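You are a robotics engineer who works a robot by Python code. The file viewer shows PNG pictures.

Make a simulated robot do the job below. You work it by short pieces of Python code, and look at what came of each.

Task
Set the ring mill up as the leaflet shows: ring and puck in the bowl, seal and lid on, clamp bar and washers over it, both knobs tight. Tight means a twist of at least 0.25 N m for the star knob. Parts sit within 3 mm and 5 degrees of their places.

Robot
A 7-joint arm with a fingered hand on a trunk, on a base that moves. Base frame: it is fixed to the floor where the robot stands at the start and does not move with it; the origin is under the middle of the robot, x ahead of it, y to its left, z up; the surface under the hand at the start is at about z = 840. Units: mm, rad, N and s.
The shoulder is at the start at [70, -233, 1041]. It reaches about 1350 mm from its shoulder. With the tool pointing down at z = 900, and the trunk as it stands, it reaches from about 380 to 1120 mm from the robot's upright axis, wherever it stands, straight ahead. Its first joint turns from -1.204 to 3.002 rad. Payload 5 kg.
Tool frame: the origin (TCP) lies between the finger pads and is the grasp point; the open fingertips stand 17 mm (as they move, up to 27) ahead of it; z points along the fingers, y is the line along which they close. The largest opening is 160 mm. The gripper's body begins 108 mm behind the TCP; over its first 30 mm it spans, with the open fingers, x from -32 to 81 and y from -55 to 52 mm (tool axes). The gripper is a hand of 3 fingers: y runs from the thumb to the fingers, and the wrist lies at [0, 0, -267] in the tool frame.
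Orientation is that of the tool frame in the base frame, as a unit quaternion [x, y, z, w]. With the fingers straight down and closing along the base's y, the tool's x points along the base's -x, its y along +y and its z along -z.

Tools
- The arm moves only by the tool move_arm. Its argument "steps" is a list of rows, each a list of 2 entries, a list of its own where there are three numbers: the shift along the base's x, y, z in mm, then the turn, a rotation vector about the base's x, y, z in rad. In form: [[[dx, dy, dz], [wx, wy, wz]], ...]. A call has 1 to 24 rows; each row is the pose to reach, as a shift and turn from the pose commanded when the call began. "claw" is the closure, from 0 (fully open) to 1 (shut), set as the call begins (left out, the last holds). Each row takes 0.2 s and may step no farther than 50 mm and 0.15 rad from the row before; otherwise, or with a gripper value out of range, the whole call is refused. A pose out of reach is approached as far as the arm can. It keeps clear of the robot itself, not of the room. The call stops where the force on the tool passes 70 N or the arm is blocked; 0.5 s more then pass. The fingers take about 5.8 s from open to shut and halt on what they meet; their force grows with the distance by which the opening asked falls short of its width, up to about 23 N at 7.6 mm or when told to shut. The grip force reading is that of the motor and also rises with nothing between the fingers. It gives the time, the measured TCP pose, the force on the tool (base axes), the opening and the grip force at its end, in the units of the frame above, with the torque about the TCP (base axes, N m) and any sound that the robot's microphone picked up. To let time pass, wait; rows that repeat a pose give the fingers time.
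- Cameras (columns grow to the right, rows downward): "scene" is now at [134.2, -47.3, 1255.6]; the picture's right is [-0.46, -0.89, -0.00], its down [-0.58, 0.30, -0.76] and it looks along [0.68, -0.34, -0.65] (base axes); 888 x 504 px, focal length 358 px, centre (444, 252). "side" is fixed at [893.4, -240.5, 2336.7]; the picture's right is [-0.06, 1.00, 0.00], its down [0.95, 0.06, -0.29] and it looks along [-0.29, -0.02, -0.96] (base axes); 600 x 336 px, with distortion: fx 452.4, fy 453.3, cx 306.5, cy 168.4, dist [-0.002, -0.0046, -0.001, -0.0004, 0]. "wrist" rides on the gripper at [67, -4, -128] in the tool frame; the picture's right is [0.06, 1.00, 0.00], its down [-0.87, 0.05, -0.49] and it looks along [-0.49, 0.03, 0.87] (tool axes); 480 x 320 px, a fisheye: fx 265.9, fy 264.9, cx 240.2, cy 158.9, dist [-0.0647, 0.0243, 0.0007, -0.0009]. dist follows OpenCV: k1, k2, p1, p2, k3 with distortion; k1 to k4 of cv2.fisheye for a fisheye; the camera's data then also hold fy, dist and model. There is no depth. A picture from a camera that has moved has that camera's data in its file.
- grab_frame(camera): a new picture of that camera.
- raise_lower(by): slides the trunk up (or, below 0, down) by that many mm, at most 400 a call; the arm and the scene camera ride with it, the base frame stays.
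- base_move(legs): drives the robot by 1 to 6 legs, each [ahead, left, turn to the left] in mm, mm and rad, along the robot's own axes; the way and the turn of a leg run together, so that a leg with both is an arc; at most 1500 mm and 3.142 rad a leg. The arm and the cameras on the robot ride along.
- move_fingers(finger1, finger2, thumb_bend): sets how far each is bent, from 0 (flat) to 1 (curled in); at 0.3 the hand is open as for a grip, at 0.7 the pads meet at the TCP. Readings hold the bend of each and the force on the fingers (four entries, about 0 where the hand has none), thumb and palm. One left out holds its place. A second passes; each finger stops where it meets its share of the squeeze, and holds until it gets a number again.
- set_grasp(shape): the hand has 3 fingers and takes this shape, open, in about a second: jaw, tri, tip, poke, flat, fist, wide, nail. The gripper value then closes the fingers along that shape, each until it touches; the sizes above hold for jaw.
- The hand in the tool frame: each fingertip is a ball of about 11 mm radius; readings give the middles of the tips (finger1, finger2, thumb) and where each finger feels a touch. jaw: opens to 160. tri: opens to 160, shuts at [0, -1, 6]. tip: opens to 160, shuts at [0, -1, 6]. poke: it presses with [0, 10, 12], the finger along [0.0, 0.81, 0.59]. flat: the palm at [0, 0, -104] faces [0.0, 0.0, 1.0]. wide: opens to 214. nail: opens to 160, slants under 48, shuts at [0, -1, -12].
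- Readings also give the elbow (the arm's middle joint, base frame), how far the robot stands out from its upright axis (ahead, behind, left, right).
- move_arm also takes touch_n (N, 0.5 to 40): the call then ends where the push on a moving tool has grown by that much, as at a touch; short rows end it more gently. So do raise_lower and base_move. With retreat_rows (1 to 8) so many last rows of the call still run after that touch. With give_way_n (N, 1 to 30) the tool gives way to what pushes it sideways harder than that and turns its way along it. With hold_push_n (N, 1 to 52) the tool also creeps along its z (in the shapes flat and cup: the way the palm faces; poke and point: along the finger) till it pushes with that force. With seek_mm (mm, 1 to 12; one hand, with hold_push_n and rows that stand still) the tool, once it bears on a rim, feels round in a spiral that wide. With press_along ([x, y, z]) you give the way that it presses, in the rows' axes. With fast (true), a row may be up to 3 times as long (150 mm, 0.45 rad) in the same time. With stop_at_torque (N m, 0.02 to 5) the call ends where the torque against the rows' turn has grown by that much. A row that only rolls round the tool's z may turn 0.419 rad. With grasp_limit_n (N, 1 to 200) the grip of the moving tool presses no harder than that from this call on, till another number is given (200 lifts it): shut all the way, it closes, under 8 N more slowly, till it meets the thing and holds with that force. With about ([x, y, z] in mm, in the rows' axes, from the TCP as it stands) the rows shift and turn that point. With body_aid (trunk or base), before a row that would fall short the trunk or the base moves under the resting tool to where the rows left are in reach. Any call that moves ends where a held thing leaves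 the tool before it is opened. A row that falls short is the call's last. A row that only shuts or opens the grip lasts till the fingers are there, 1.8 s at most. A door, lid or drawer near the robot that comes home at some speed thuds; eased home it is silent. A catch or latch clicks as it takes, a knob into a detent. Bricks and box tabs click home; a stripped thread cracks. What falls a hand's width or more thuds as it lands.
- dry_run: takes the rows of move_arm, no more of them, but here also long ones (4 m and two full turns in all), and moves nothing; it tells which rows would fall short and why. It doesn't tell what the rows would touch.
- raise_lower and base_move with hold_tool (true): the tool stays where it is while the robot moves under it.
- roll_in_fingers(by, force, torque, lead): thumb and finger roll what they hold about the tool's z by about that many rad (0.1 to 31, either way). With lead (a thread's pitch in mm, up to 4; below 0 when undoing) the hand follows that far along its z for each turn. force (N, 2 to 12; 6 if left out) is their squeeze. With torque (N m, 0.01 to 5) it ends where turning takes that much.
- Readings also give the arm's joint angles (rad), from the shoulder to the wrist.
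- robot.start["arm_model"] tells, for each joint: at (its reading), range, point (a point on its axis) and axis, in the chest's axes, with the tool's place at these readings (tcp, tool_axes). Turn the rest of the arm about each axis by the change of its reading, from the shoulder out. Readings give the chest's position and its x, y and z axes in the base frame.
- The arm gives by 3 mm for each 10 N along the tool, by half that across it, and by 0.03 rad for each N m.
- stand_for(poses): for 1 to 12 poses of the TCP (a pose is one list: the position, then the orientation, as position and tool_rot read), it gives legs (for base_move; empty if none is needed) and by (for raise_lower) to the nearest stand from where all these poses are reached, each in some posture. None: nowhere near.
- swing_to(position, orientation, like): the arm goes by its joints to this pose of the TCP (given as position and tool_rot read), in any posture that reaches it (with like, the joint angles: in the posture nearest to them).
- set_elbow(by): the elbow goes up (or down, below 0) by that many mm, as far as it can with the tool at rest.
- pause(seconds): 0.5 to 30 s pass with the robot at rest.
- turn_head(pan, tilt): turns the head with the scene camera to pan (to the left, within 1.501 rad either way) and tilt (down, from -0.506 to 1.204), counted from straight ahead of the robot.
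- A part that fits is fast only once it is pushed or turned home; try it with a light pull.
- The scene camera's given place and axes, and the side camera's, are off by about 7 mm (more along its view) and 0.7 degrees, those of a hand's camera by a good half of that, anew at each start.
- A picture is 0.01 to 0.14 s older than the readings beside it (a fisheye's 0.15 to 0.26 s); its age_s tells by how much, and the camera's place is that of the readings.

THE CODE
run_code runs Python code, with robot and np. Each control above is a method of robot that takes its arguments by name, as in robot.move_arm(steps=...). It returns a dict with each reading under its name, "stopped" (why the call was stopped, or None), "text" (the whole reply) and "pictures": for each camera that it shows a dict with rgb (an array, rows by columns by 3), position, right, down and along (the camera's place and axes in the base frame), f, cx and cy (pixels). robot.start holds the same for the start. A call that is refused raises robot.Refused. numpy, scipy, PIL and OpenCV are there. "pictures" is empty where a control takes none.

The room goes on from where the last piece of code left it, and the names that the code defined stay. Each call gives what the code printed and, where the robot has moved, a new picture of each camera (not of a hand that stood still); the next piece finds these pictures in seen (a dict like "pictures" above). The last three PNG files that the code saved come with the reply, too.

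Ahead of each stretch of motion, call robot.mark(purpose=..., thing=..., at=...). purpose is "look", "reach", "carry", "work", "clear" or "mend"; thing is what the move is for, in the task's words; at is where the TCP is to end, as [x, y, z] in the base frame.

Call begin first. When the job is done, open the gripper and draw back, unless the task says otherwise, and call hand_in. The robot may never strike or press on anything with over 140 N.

Request:
begin()

```text
The code runs in /workdir/runs/start0.
t: 0.0
position: [606.0, -525.3, 1184.4]
tool_rot: [0.0, 1.0, -0.001, 0.0]
contact_force: [0.1, -0.5, 0.2]
moment: [-0.02, 0.0, 0.01]
width: 160.1
grasp_force: 0.0
shape: jaw
bend: [0.3, 0.3, 0.3]
finger forces: [0.0, 0.0, 0.0, 0.0, 0.1, 0.0]
fingertips: [[15.5, 90.1, 6.8], [-14.0, 90.0, 7.2], [0.1, -92.2, 5.1]]
joint angles: [-0.106, 2.564, 0.229, 1.686, -1.433, 0.974, 0.372]
elbow: [156.2, -531.9, 1508.7]
trunk travel left (down, up): [-431.0, 509.0]
robot x, y, heading: [2.2, -1.7, -0.003]
stands out: [660.0, 280.0, 280.0, 633.0]
chest position: [2.0, -4.4, 1041.2]
chest axes: [[1.0, 0.0, -0.0026], [0.0, 1.0, 0.0046], [0.0026, -0.0046, 1.0]]
head pan, tilt: [-0.475, 0.705]
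at 0 s; pictures: scene, wrist, side
```

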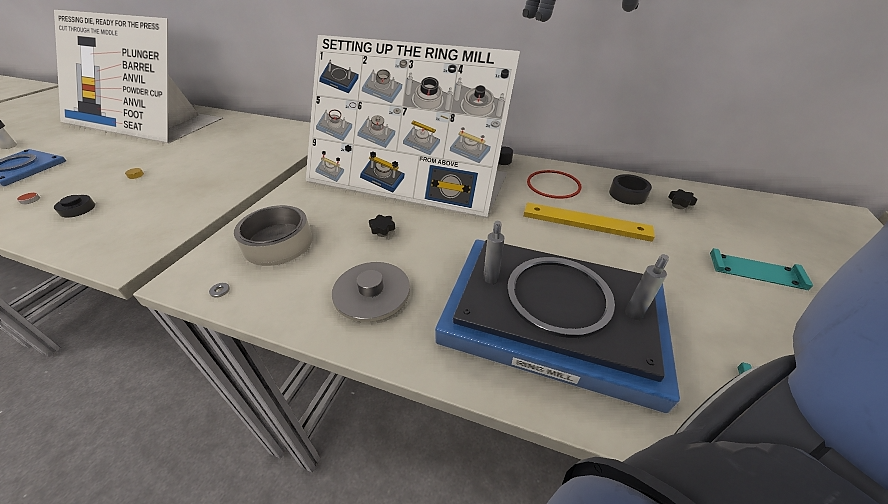

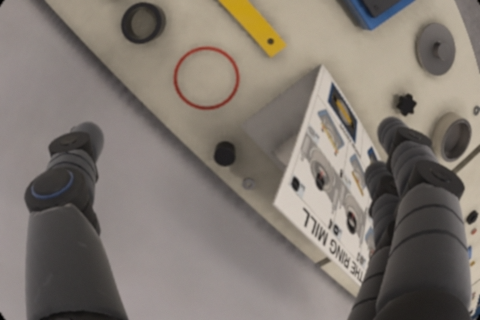

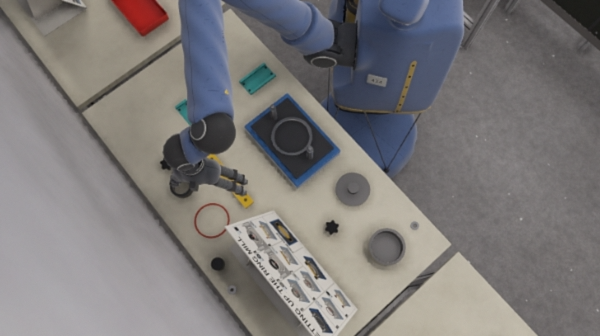

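```python
import cv2, json
from PIL import Image
P=robot.start['pictures']
for k,v in P.items():
    print(k,{a:(b if a!='rgb' else b.shape) for a,b in v.items()})
print({k:v for k,v in robot.start.items() if k not in('pictures','text')})
def crop(img,x0,y0,x1,y1,s,name):
    im=Image.fromarray(img[y0:y1,x0:x1]).resize((int((x1-x0)*s),int((y1-y0)*s)),Image.LANCZOS); im.save(name)
crop(P['scene']['rgb'],295,25,530,225,6,'a.png')
crop(P['scene']['rgb'],420,140,830,420,3.5,'b.png')
crop(P['side']['rgb'],140,40,460,336,4,'c.png')
```

```text
scene {'position': array([ 134.2,  -47.3, 1255.6]), 'right': array([-0.4566, -0.8897, -0.0029]), 'down': array([-0.5788,  0.2996, -0.7584]), 'along': array([ 0.6756, -0.3446, -0.6518]), 'f': 358.2, 'cx': 444.0, 'cy': 252.0, 'age_s': 0.04, 'rgb': (504, 888, 3)}
wrist {'position': array([ 539.5, -529. , 1315. ]), 'right': array([-0.0614,  0.9981,  0.0029]), 'down': array([0.8692, 0.052 , 0.4916]), 'along': array([ 0.4905,  0.0327, -0.8708]), 'f': 265.9, 'cx': 240.2, 'cy': 158.9, 'fy': 264.9, 'dist': array([-0.0647,  0.0243,  0.0007, -0.0009]), 'model': 'fisheye', 'age_s': 0.218, 'rgb': (320, 480, 3)}
side {'position': array([ 893.4, -240.5, 2336.7]), 'right': array([-0.0612,  0.9981,  0.    ]), 'down': array([ 0.9549,  0.0586, -0.291 ]), 'along': array([-0.2904, -0.0178, -0.9567]), 'f': 452.4, 'cx': 306.5, 'cy': 168.4, 'fy': 453.3, 'dist': array([-0.002 , -0.0046, -0.001 , -0.0004,  0.    ]), 'model': 'radial', 'age_s': 0.023, 'rgb': (336, 600, 3)}
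{'stopped': None, 't': 0.0, 'position': [606.0, -525.3, 1184.4], 'tool_rot': [0.0, 1.0, -0.001, 0.0], 'contact_force': [0.1, -0.5, 0.2], 'moment': [-0.02, 0.0, 0.01], 'width': 160.1, 'grasp_force': 0.0, 'shape': 'jaw', 'bend': [0.3, 0.3, 0.3], 'finger forces': [0.0, 0.0, 0.0, 0.0, 0.1, 0.0], 'fingertips': [[15.5, 90.1, 6.8], [-14.0, 90.0, 7.2], [0.1, -92.2, 5.1]], 'joint angles': [-0.106, 2.564, 0.229, 1.686, -1.433, 0.974, 0.372], 'elbow': [156.2, -531.9, 1508.7], 'trunk travel left (down, up)': [-431.0, 509.0], 'robot x, y, heading': [2.2, -1.7, -0.003], 'stands out': [660.0, 280.0, 280.0, 633.0], 'chest position': [2.0, -4.4, 1041.2], 'chest axes': [[1.0, 0.0, -0.0026], [0.0, 1.0, 0.0046], [0.0026, -0.0046, 1.0]], 'head pan, tilt': [-0.475, 0.705], 'arm_model': {'at': [-0.10699, 2.56354, 0.22916, 1.68669, -1.43239, 0.97389, 0.37123], 'range': [[-1.15192, 2.96706], [-0.40143, 2.56563], [-2.56563, 2.56563], [0.03491, 2.51327], [-1.46608, 1.46608], [-2.00713, 2.00713], [-3.00197, 3.00197]], 'point': [[67.3, -140.4, 1.4], [67.3, -228.4, 1.8], [81.9, -319.8, 142.5], [153.2, -525.8, 471.8], [570.0, -438.5, 471.1], [598.5, -511.6, 418.9], [598.7, -512.1, 363.9]], 'axis': [[0.0, -1.0, 0.0046], [-0.9946, 0.0005, 0.1041], [0.0872, -0.5425, 0.8355], [-0.1705, 0.8182, 0.549], [0.2001, -0.5168, 0.8324], [0.9321, 0.3623, 0.0009], [0.0043, -0.0085, -1.0]], 'slides': [False, False, False, False, False, False, False], 'tcp': [599.6, -513.9, 152.2], 'tool_axes': [[-1.0, 0.0004, -0.0043], [0.0004, 1.0, -0.0085], [0.0043, -0.0085, -1.0]]}}
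at 0 s; pictures: a.png, b.png, c.png
```

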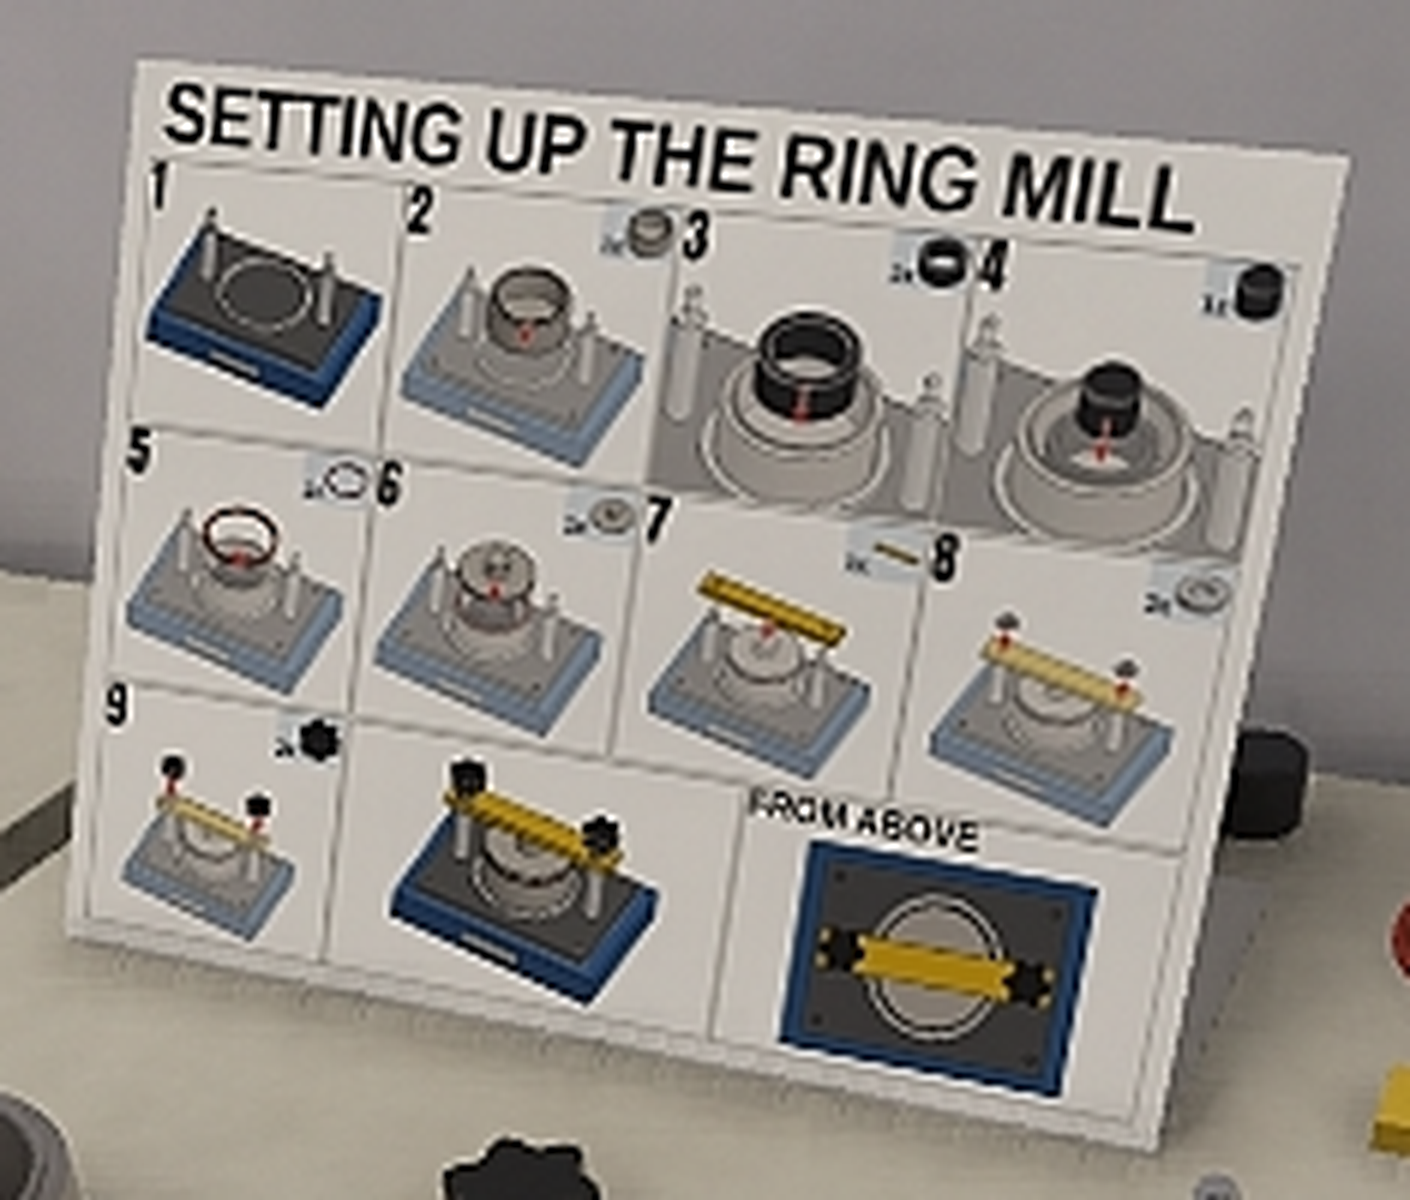

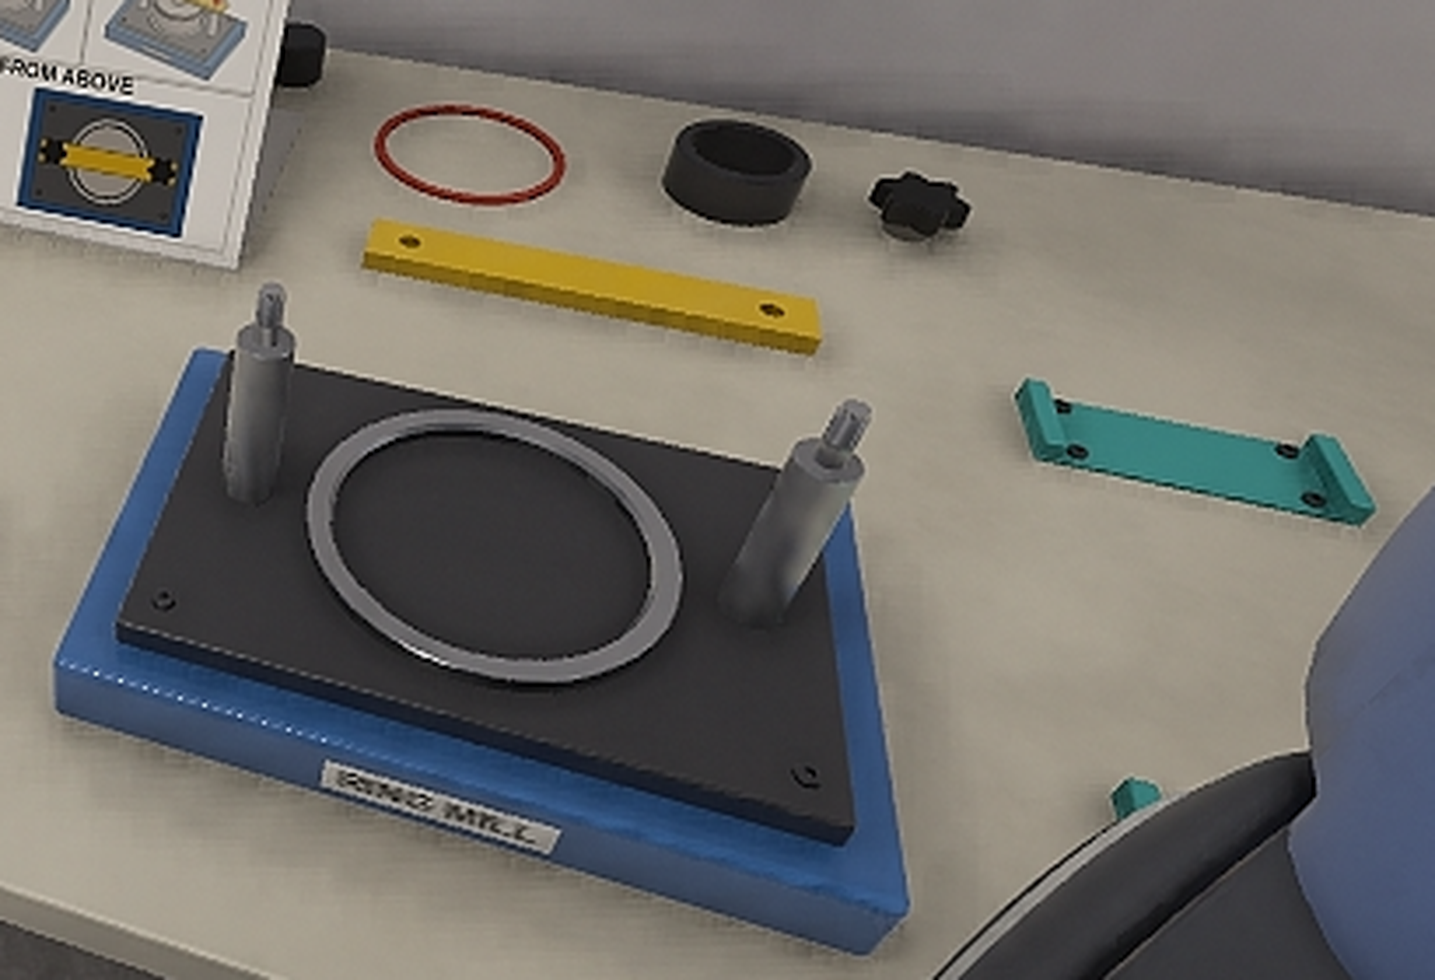

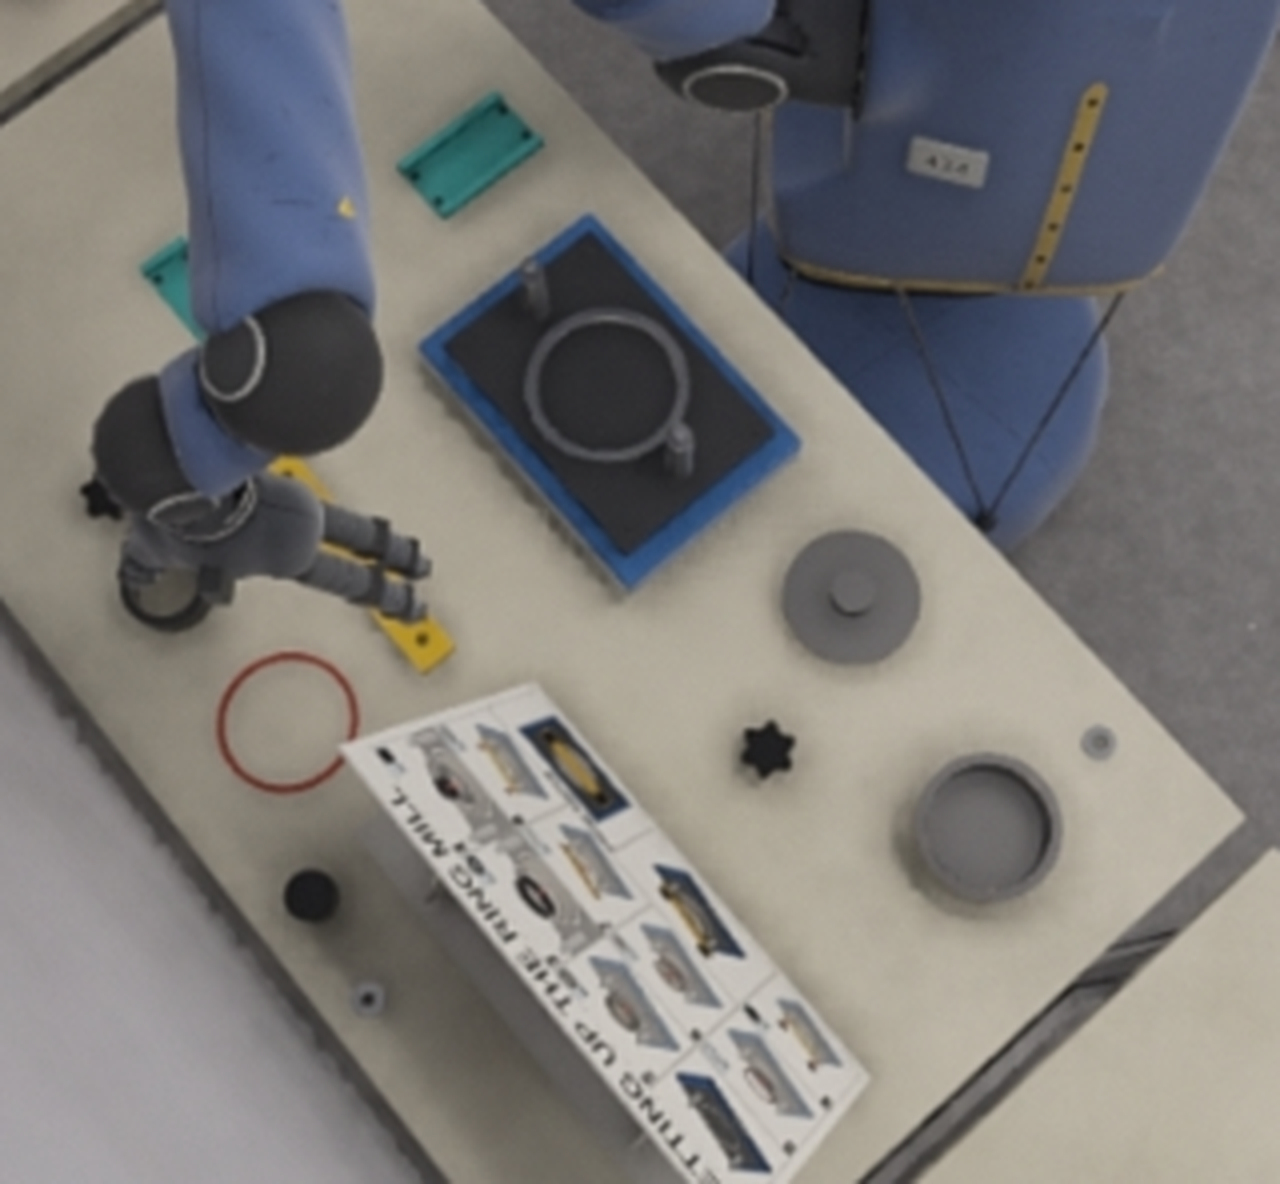

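```python
from scipy.spatial.transform import Rotation as Rot
from scipy.optimize import least_squares
np.set_printoptions(precision=2,suppress=True,linewidth=150)
def camR(c):
    R=np.array([c['right'],c['down'],c['along']],float).T
    U,_,Vt=np.linalg.svd(R); return U@Vt
def K(c): return np.array([[c['f'],0,c['cx']],[0,c.get('fy',c['f']),c['cy']],[0,0,1.]])
def ray(c,uv):
    uv=np.array(uv,float).reshape(-1,1,2)
    m=c.get('model')
    if m=='fisheye': n=cv2.fisheye.undistortPoints(uv,K(c),np.array(c['dist'],float)).reshape(-1,2)
    elif m=='radial': n=cv2.undistortPoints(uv,K(c),np.array(c['dist'],float)).reshape(-1,2)
    else: n=(uv.reshape(-1,2)-[c['cx'],c['cy']])/c['f']
    d=np.c_[n,np.ones(len(n))]@camR(c).T
    return d/np.linalg.norm(d,axis=1,keepdims=True)
def proj(c,p):
    p=np.array(p,float).reshape(-1,3); q=(p-c['position'])@camR(c)
    m=c.get('model')
    if m=='fisheye':
        r=np.hypot(q[:,0],q[:,1]); th=np.arctan2(r,q[:,2]); k=c['dist']
        td=th*(1+k[0]*th**2+k[1]*th**4+k[2]*th**6+k[3]*th**8)
        n=q[:,:2]*(td/np.maximum(r,1e-9))[:,None]
        return n*[c['f'],c['fy']]+[c['cx'],c['cy']]
    if m=='radial':
        return cv2.projectPoints(q,np.zeros(3),np.zeros(3),K(c),np.array(c['dist'],float))[0].reshape(-1,2)
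    return q[:,:2]/q[:,2:]*c['f']+[c['cx'],c['cy']]
def onz(c,uv,z):
    d=ray(c,uv); o=np.array(c['position'],float); t=(z-o[2])/d[:,2]
    r=o+d*t[:,None]; return r[0] if len(r)==1 else r
def tri(*cu):
    A=np.zeros((3,3));b=np.zeros(3)
    for c,uv in cu:
        d=ray(c,uv)[0];M=np.eye(3)-np.outer(d,d);A+=M;b+=M@c['position']
    p=np.linalg.solve(A,b)
    return p,[np.linalg.norm(np.cross(p-c['position'],ray(c,uv)[0])) for c,uv in cu]
def gcrop(c,x0,y0,x1,y1,s,name,step=10,pts=None,gain=1.0,gamma=1.0):
    img=c['rgb'] if isinstance(c,dict) else c
    x0=max(0,int(x0));y0=max(0,int(y0));x1=min(img.shape[1],int(x1));y1=min(img.shape[0],int(y1))
    sub=img[y0:y1,x0:x1].astype(np.float32)
    sub=np.clip(255*(sub*gain/255)**gamma,0,255).astype(np.uint8)
    im=cv2.resize(sub,None,fx=s,fy=s,interpolation=cv2.INTER_CUBIC)
    im=np.ascontiguousarray(im)
    for x in range((x0+step-1)//step*step,x1,step):
        X=int((x-x0+.5)*s); cv2.line(im,(X,0),(X,8),(255,255,0),1); cv2.putText(im,str(x),(X-12,20),0,0.4,(255,255,0),1)
    for y in range((y0+step-1)//step*step,y1,step):
        Y=int((y-y0+.5)*s); cv2.line(im,(0,Y),(8,Y),(255,255,0),1); cv2.putText(im,str(y),(10,Y+4),0,0.4,(255,255,0),1)
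    if pts is not None:
        for u,v in np.array(pts).reshape(-1,2):
            cv2.circle(im,(int((u-x0+.5)*s),int((v-y0+.5)*s)),1,(0,255,0),-1)
    Image.fromarray(im).save(name)
def avg(cam,n=6):
    fs=[robot.grab_frame(camera=cam)['pictures'][cam] for i in range(n)]
    c=dict(fs[-1]); c['rgb']=np.mean([f['rgb'].astype(float) for f in fs],0).round().astype(np.uint8); 
    return c
S0,W0,D0=P['scene'],P['wrist'],P['side']
gcrop(S0,195,185,425,335,6,'a.png')
gcrop(S0,470,135,710,255,6,'b.png')
gcrop(W0,100,0,480,240,3.5,'c.png',step=20)
```

```text
at 0 s; pictures: a.png, b.png, c.png
```

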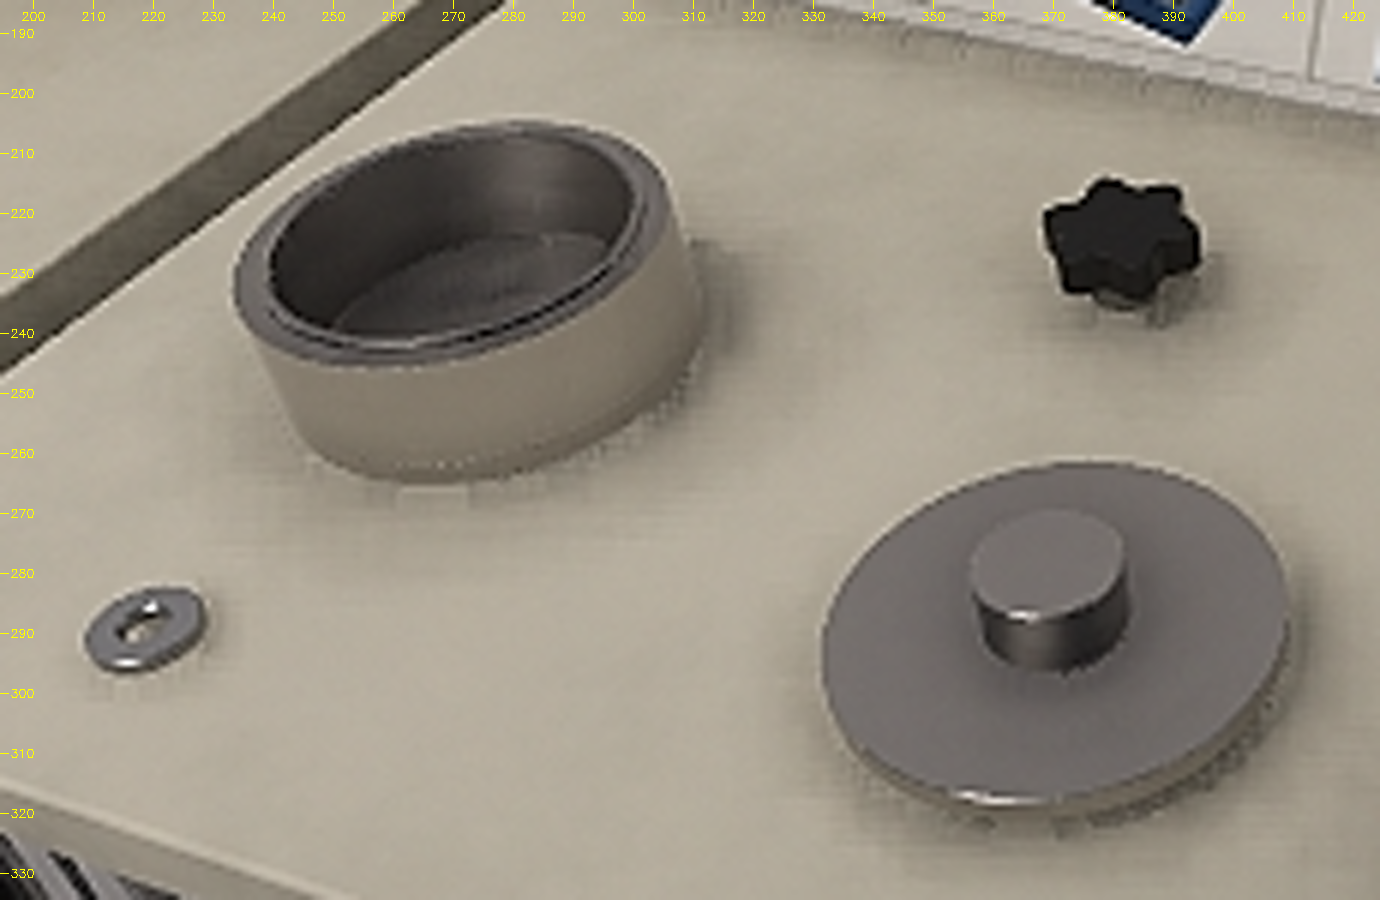

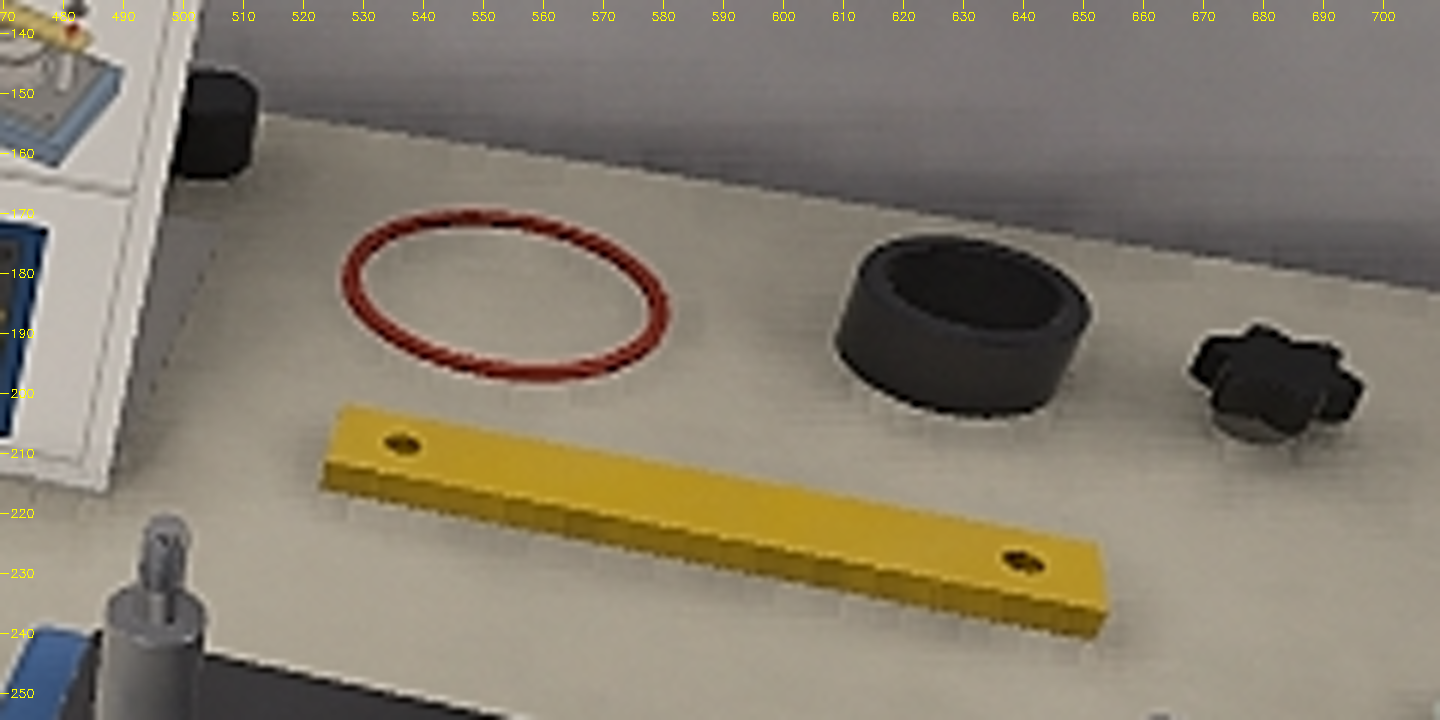

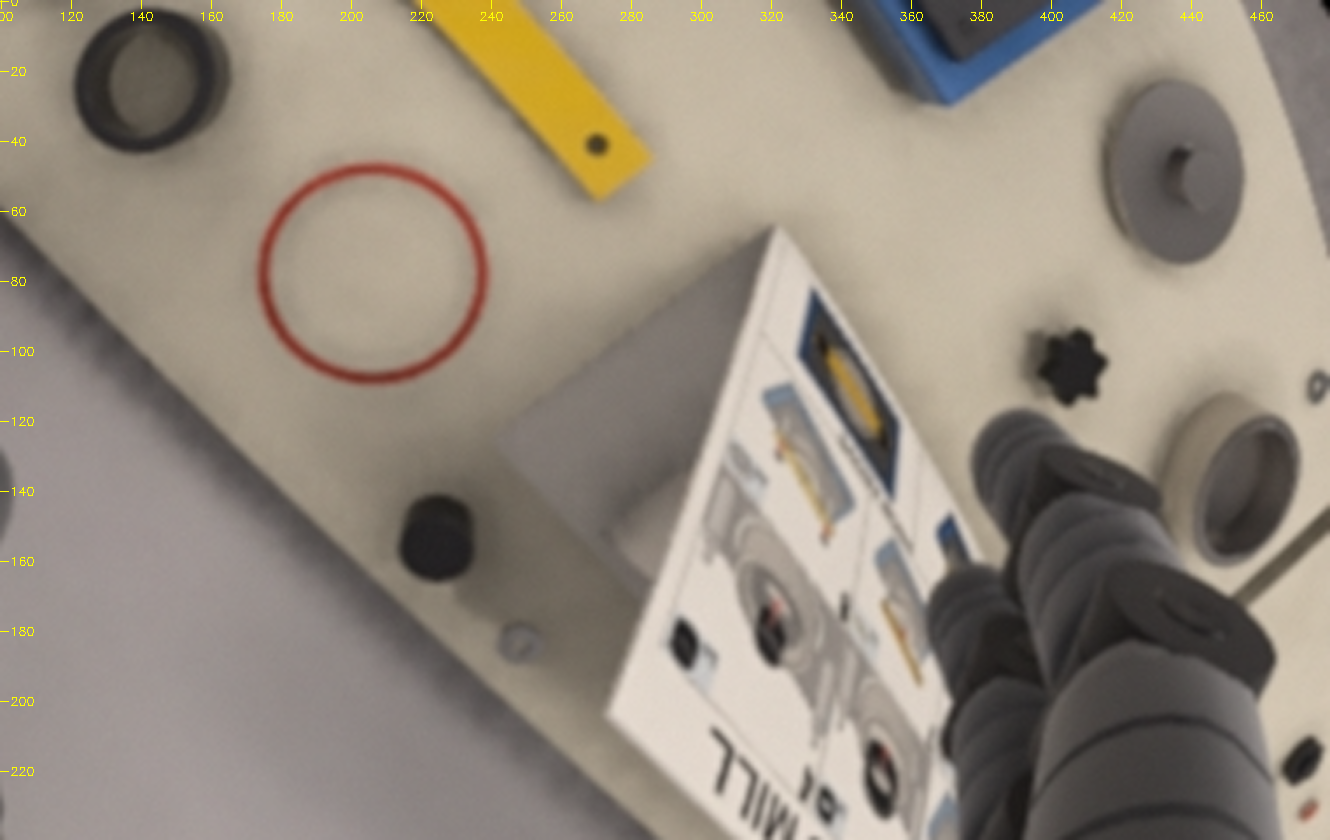

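```python
S1=avg('scene',6);D1=avg('side',10);W1=avg('wrist',6)
print(S1['position'],W1['position'],D1['position'])
gcrop(D1,230,80,430,280,7,'a.png')
gcrop(D1,150,140,370,336,6.5,'b.png')
gcrop(S1,425,210,695,420,5.2,'c.png')
```

```text
[ 134.2  -47.3 1255.6] [ 539.5 -529.  1315. ] [ 893.4 -240.5 2336.7]
at 0 s; pictures: a.png, b.png, c.png
```

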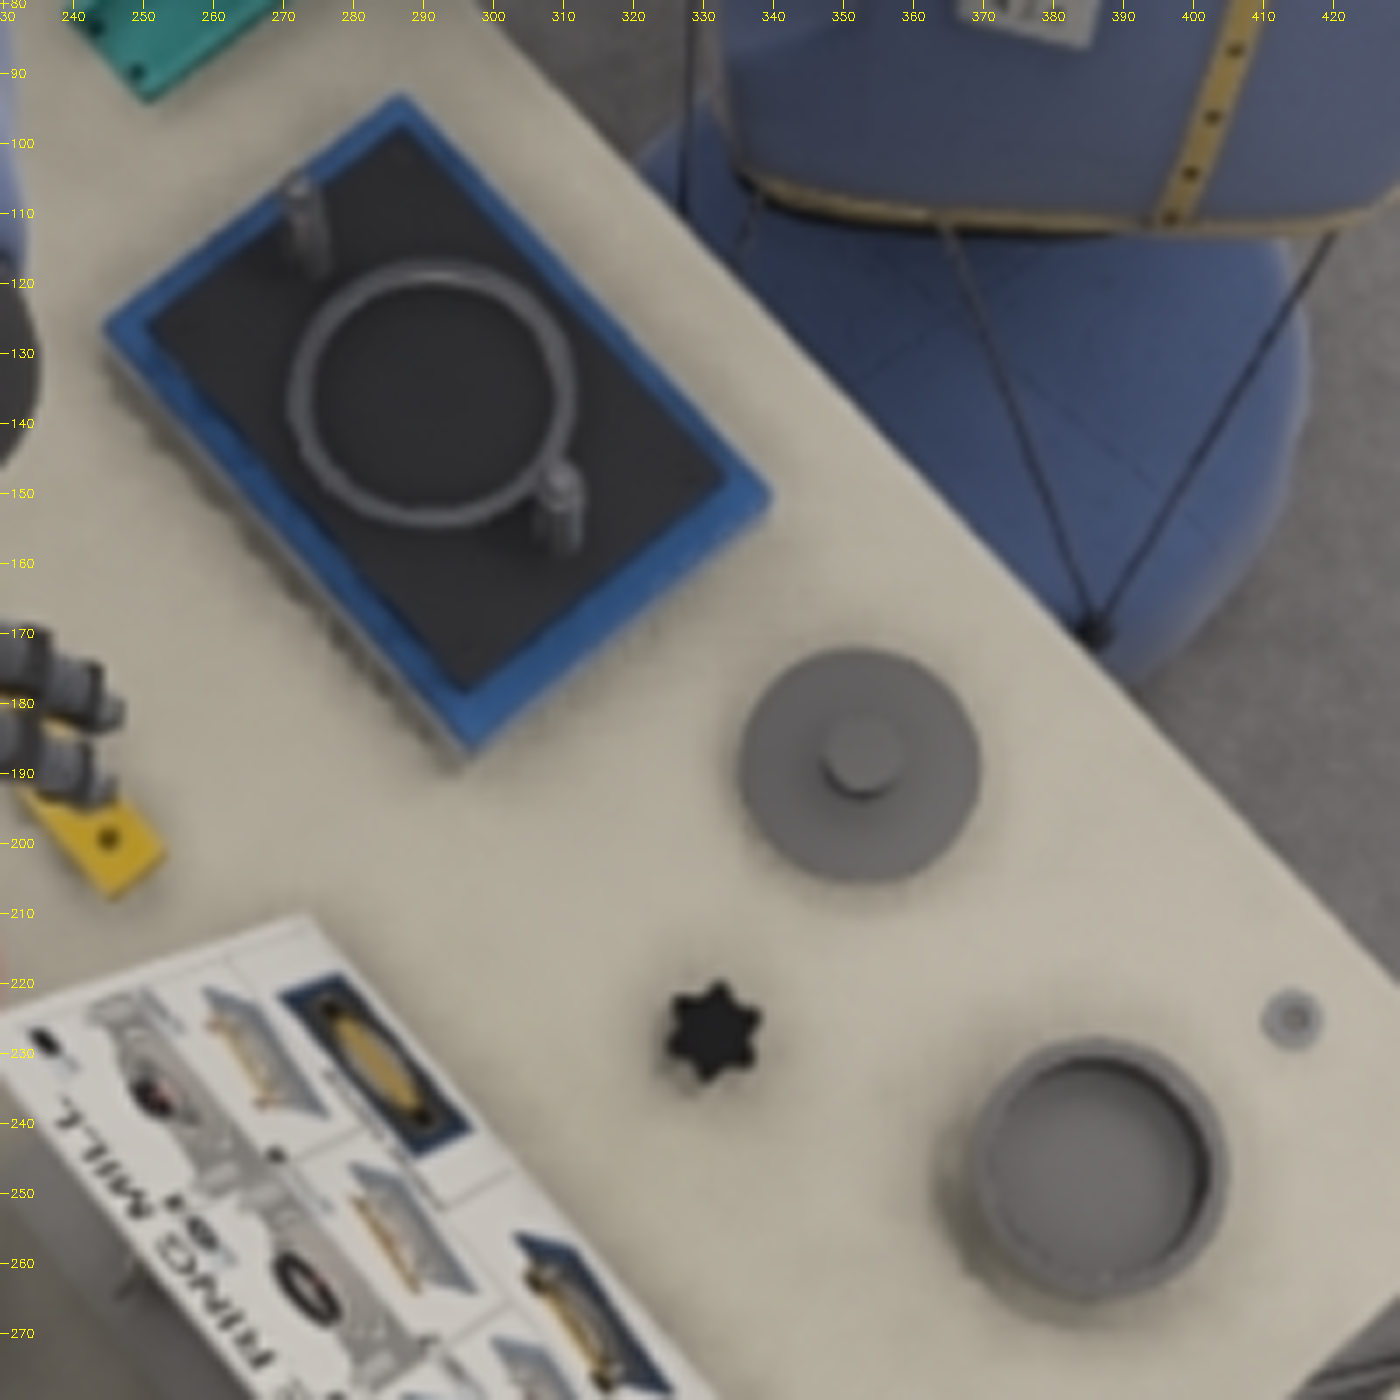

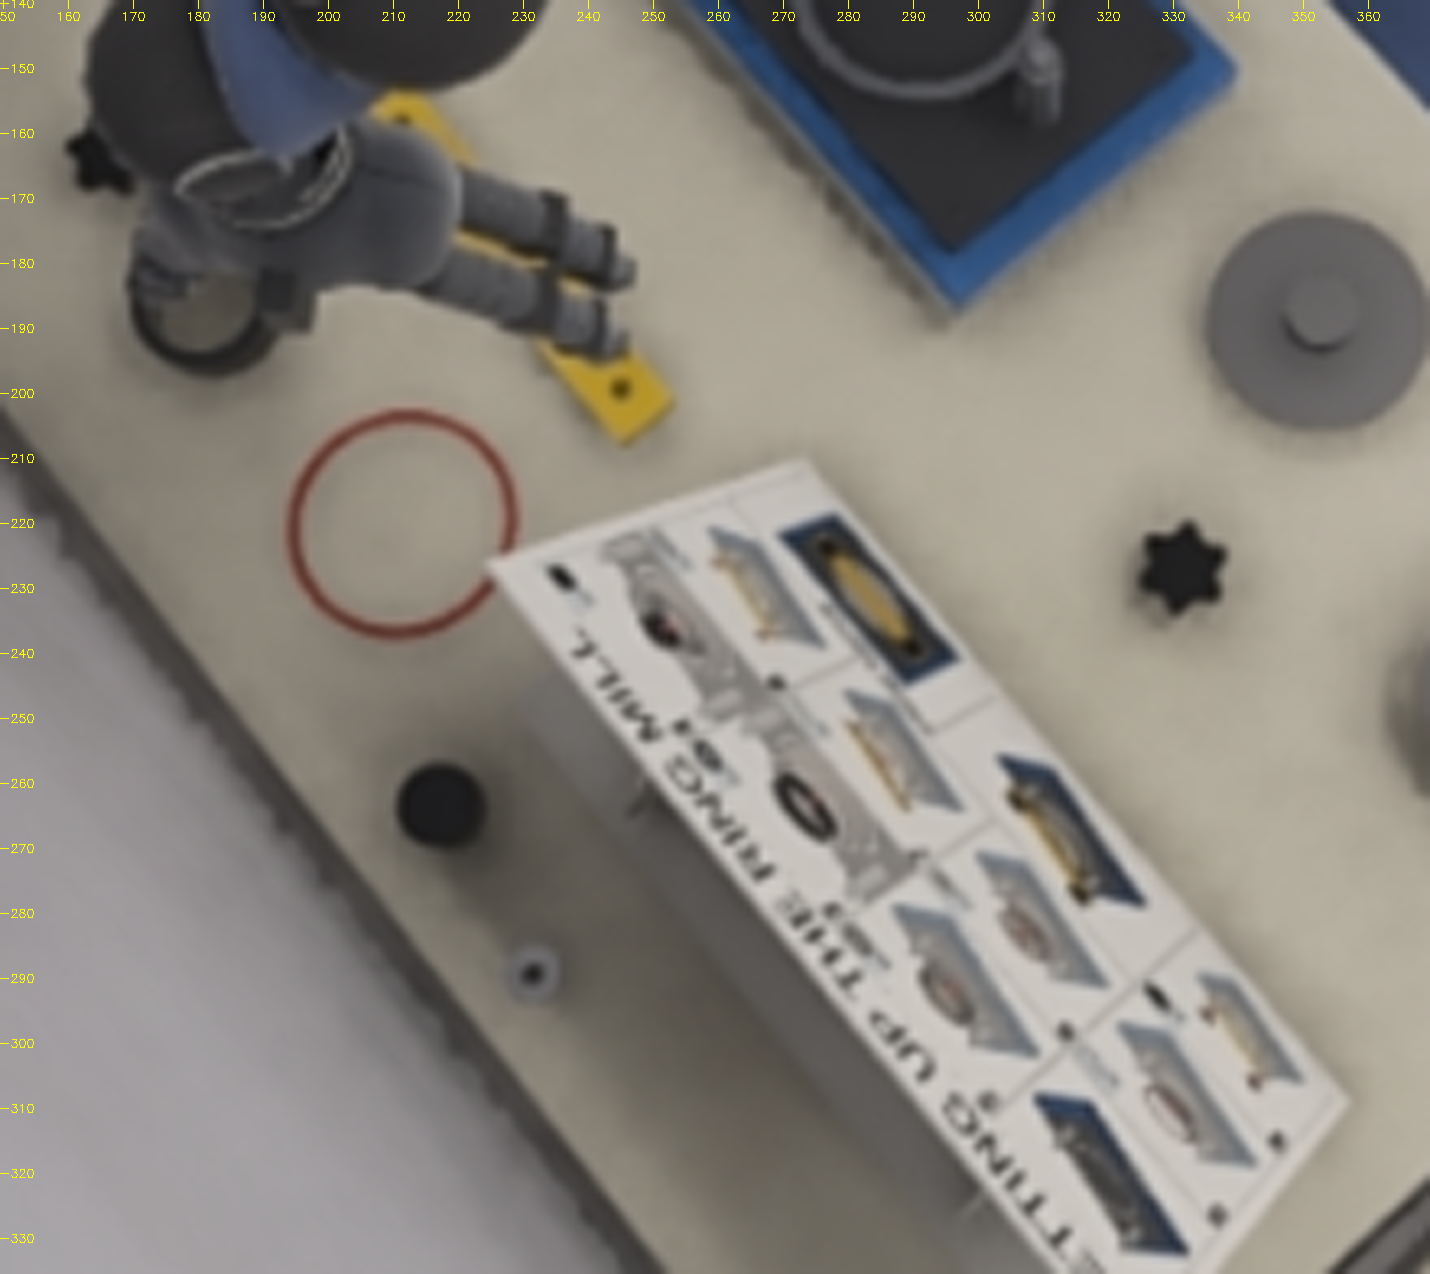

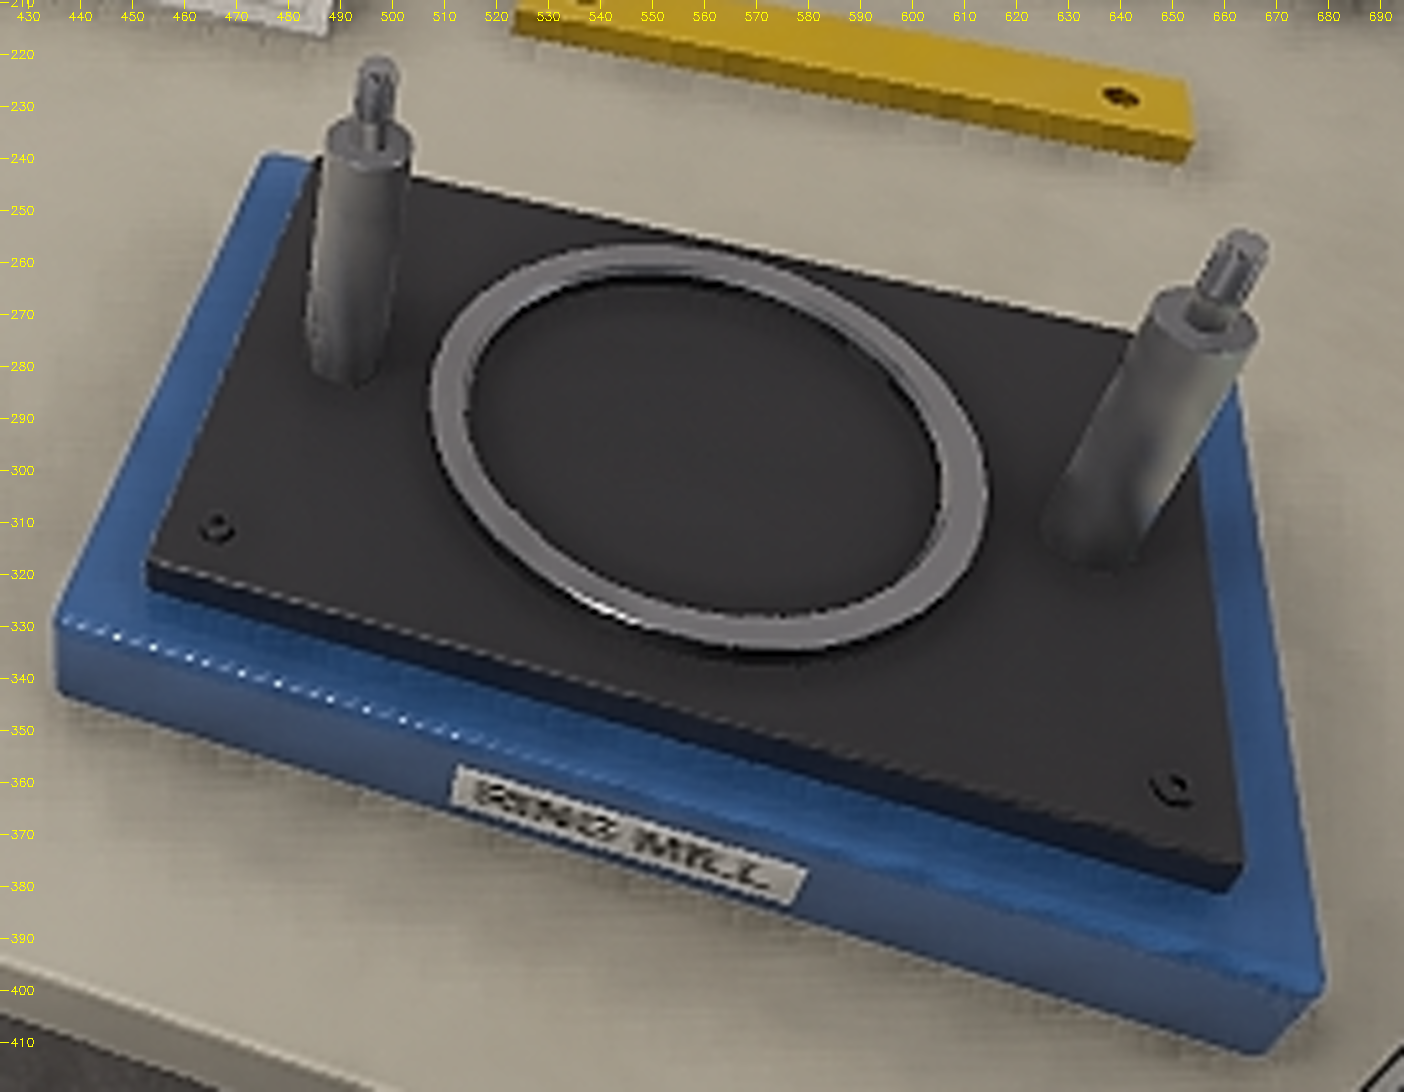

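```python
obs={
'barL':dict(S=(536.5,208.5),D=(245,199.4),W=(270.3,41.0)),
'barR':dict(S=(640,228),D=(211.4,158)),
'seal':dict(S=(553.5,183.0),D=(211.3,220.2),W=(206.2,78.5)),
'lidtop':dict(S=(369.2,278.2),D=(352.8,187.3),W=(442.5,51)),
'wash1':dict(S=(218.8,288.6),D=(414.2,225.3),W=(476.5,109.5)),
'knob1':dict(S=(381.3,221.5),D=(331.6,226.8),W=(407,104.5)),
'bowl':dict(S=(270.2,224),D=(386.8,246),W=(456.3,139.5)),
'plNL':dict(S=(453,317.5),D=(333.3,148)),
'plNR':dict(S=(663.5,376),D=(286.7,97.5)),
'plFL':dict(S=(485,239.5),D=(296,178.3),W=(374,16.5)),
'lfBR':dict(S=(487.3,216.3),D=(273,210),W=(321.5,64)),
'lfTR':dict(S=(519.5,51),D=(224.3,226.3),W=(272.7,203.5)),
'lfBL':dict(S=(306,180.5),D=(357,308.7)),
'studL':dict(S=(497.3,222.7),D=(309.8,146)),
'studR':dict(S=(664.2,256.7),D=(272,105)),
'puck':dict(D=(217.3,263.3),W=(224.3,155.3)),
'wash2':dict(D=(231.6,289.3),W=(248.5,183.5)),
}
C={'S':S1,'D':D1,'W':W1}
for k,o in obs.items():
    p,e=tri(*[(C[a],uv) for a,uv in o.items()]); print(k,p,np.array(e))
def adj(c,x):
    c=dict(c);R=Rot.from_rotvec(x[3:]).as_matrix()@camR(c)
    c['position']=np.array(c['position'])+x[:3];c['right'],c['down'],c['along']=R.T;return c
names=list(obs)
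def res(x):
    cs={a:adj(C[a],x[6*i:6*i+6]) for i,a in enumerate('SDW')}
    r=[]
    for i,a in enumerate('SDW'):
        s=0.55 if a=='W' else 1
        r+=list(x[6*i:6*i+3]/(5*s))+list(x[6*i+3:6*i+6]/(0.008*s))
    for j,k in enumerate(names):
        p=x[18+3*j:21+3*j]
        for a,uv in obs[k].items(): r+=list((proj(cs[a],p)[0]-uv)/0.5)
    return np.array(r)
x0=np.r_[np.zeros(18),np.concatenate([tri(*[(C[a],uv) for a,uv in obs[k].items()])[0] for k in names])]
sol=least_squares(res,x0,x_scale=np.r_[np.tile([1,1,1,.002,.002,.002],3),np.ones(3*len(names))])
print(sol.cost,sol.x[:18].reshape(3,6)*[1,1,1,57.3,57.3,57.3])
PT={k:sol.x[18+3*j:21+3*j] for j,k in enumerate(names)}
for k in PT: print(k,PT[k])
CS={a:adj(C[a],sol.x[6*i:6*i+6]) for i,a in enumerate('SDW')}
```

```text
barL [ 566.41 -470.46  866.34] [2.8  4.87 6.14]
barR [ 431.53 -593.53  869.59] [0.66 0.66]
seal [ 640.74 -576.12  857.39] [1.55 5.1  5.46]
lidtop [ 508.88 -116.1   887.45] [3.99 5.45 5.24]
wash1 [616.97  89.82 863.29] [6.12 7.11 5.68]
knob1 [ 642.28 -180.48  880.69] [4.54 6.19 5.61]
bowl [695.28  -4.75 900.1 ] [5.47 6.37 5.06]
plNL [ 381.65 -183.55  906.03] [1.86 1.86]
plNR [ 208.01 -350.35  904.4 ] [1.81 1.81]
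plFL [ 492.24 -303.86  902.3 ] [3.77 4.55 6.64]
lfBR [ 595.64 -375.4   860.17] [2.52 5.24 4.9 ]
lfTR [ 699.87 -482.54 1113.26] [2.37 5.97 4.28]
lfBL [890.82 -89.42 866.01] [6.15 6.15]
studL [ 414.45 -260.46 1003.38] [1.14 1.14]
studR [ 282.59 -388.91 1000.81] [0.7 0.7]
puck [ 781.97 -537.68  870.26] [5.63 5.63]
wash2 [ 858.5  -485.79  850.15] [4.79 4.79]
10.930603913901924 [[-6.75 -1.8   4.81 -0.41  0.33  0.46]
 [-0.52 -4.13 -0.32 -0.28 -0.03 -0.09]
 [ 2.2   1.79 -1.36 -0.07 -0.17 -0.23]]
barL [ 567.46 -475.43  869.21]
barR [ 431.74 -603.6   870.71]
seal [ 641.28 -580.33  860.99]
lidtop [ 510.9  -120.99  885.52]
wash1 [618.4   86.36 859.06]
knob1 [ 643.86 -185.8   880.55]
bowl [696.93  -8.6  897.99]
plNL [ 380.92 -191.86  899.8 ]
plNR [ 205.06 -361.5   900.43]
plFL [ 493.67 -309.4   903.64]
lfBR [ 597.14 -380.83  861.97]
lfTR [ 700.31 -486.6  1117.47]
lfBL [892.1  -94.46 860.67]
studL [ 415.11 -268.76 1001.4 ]
studR [ 281.39 -399.33 1000.64]
puck [ 781.36 -542.15  880.4 ]
wash2 [ 857.19 -491.06  859.87]
at 0 s; pictures: none, as the robot has not moved
```

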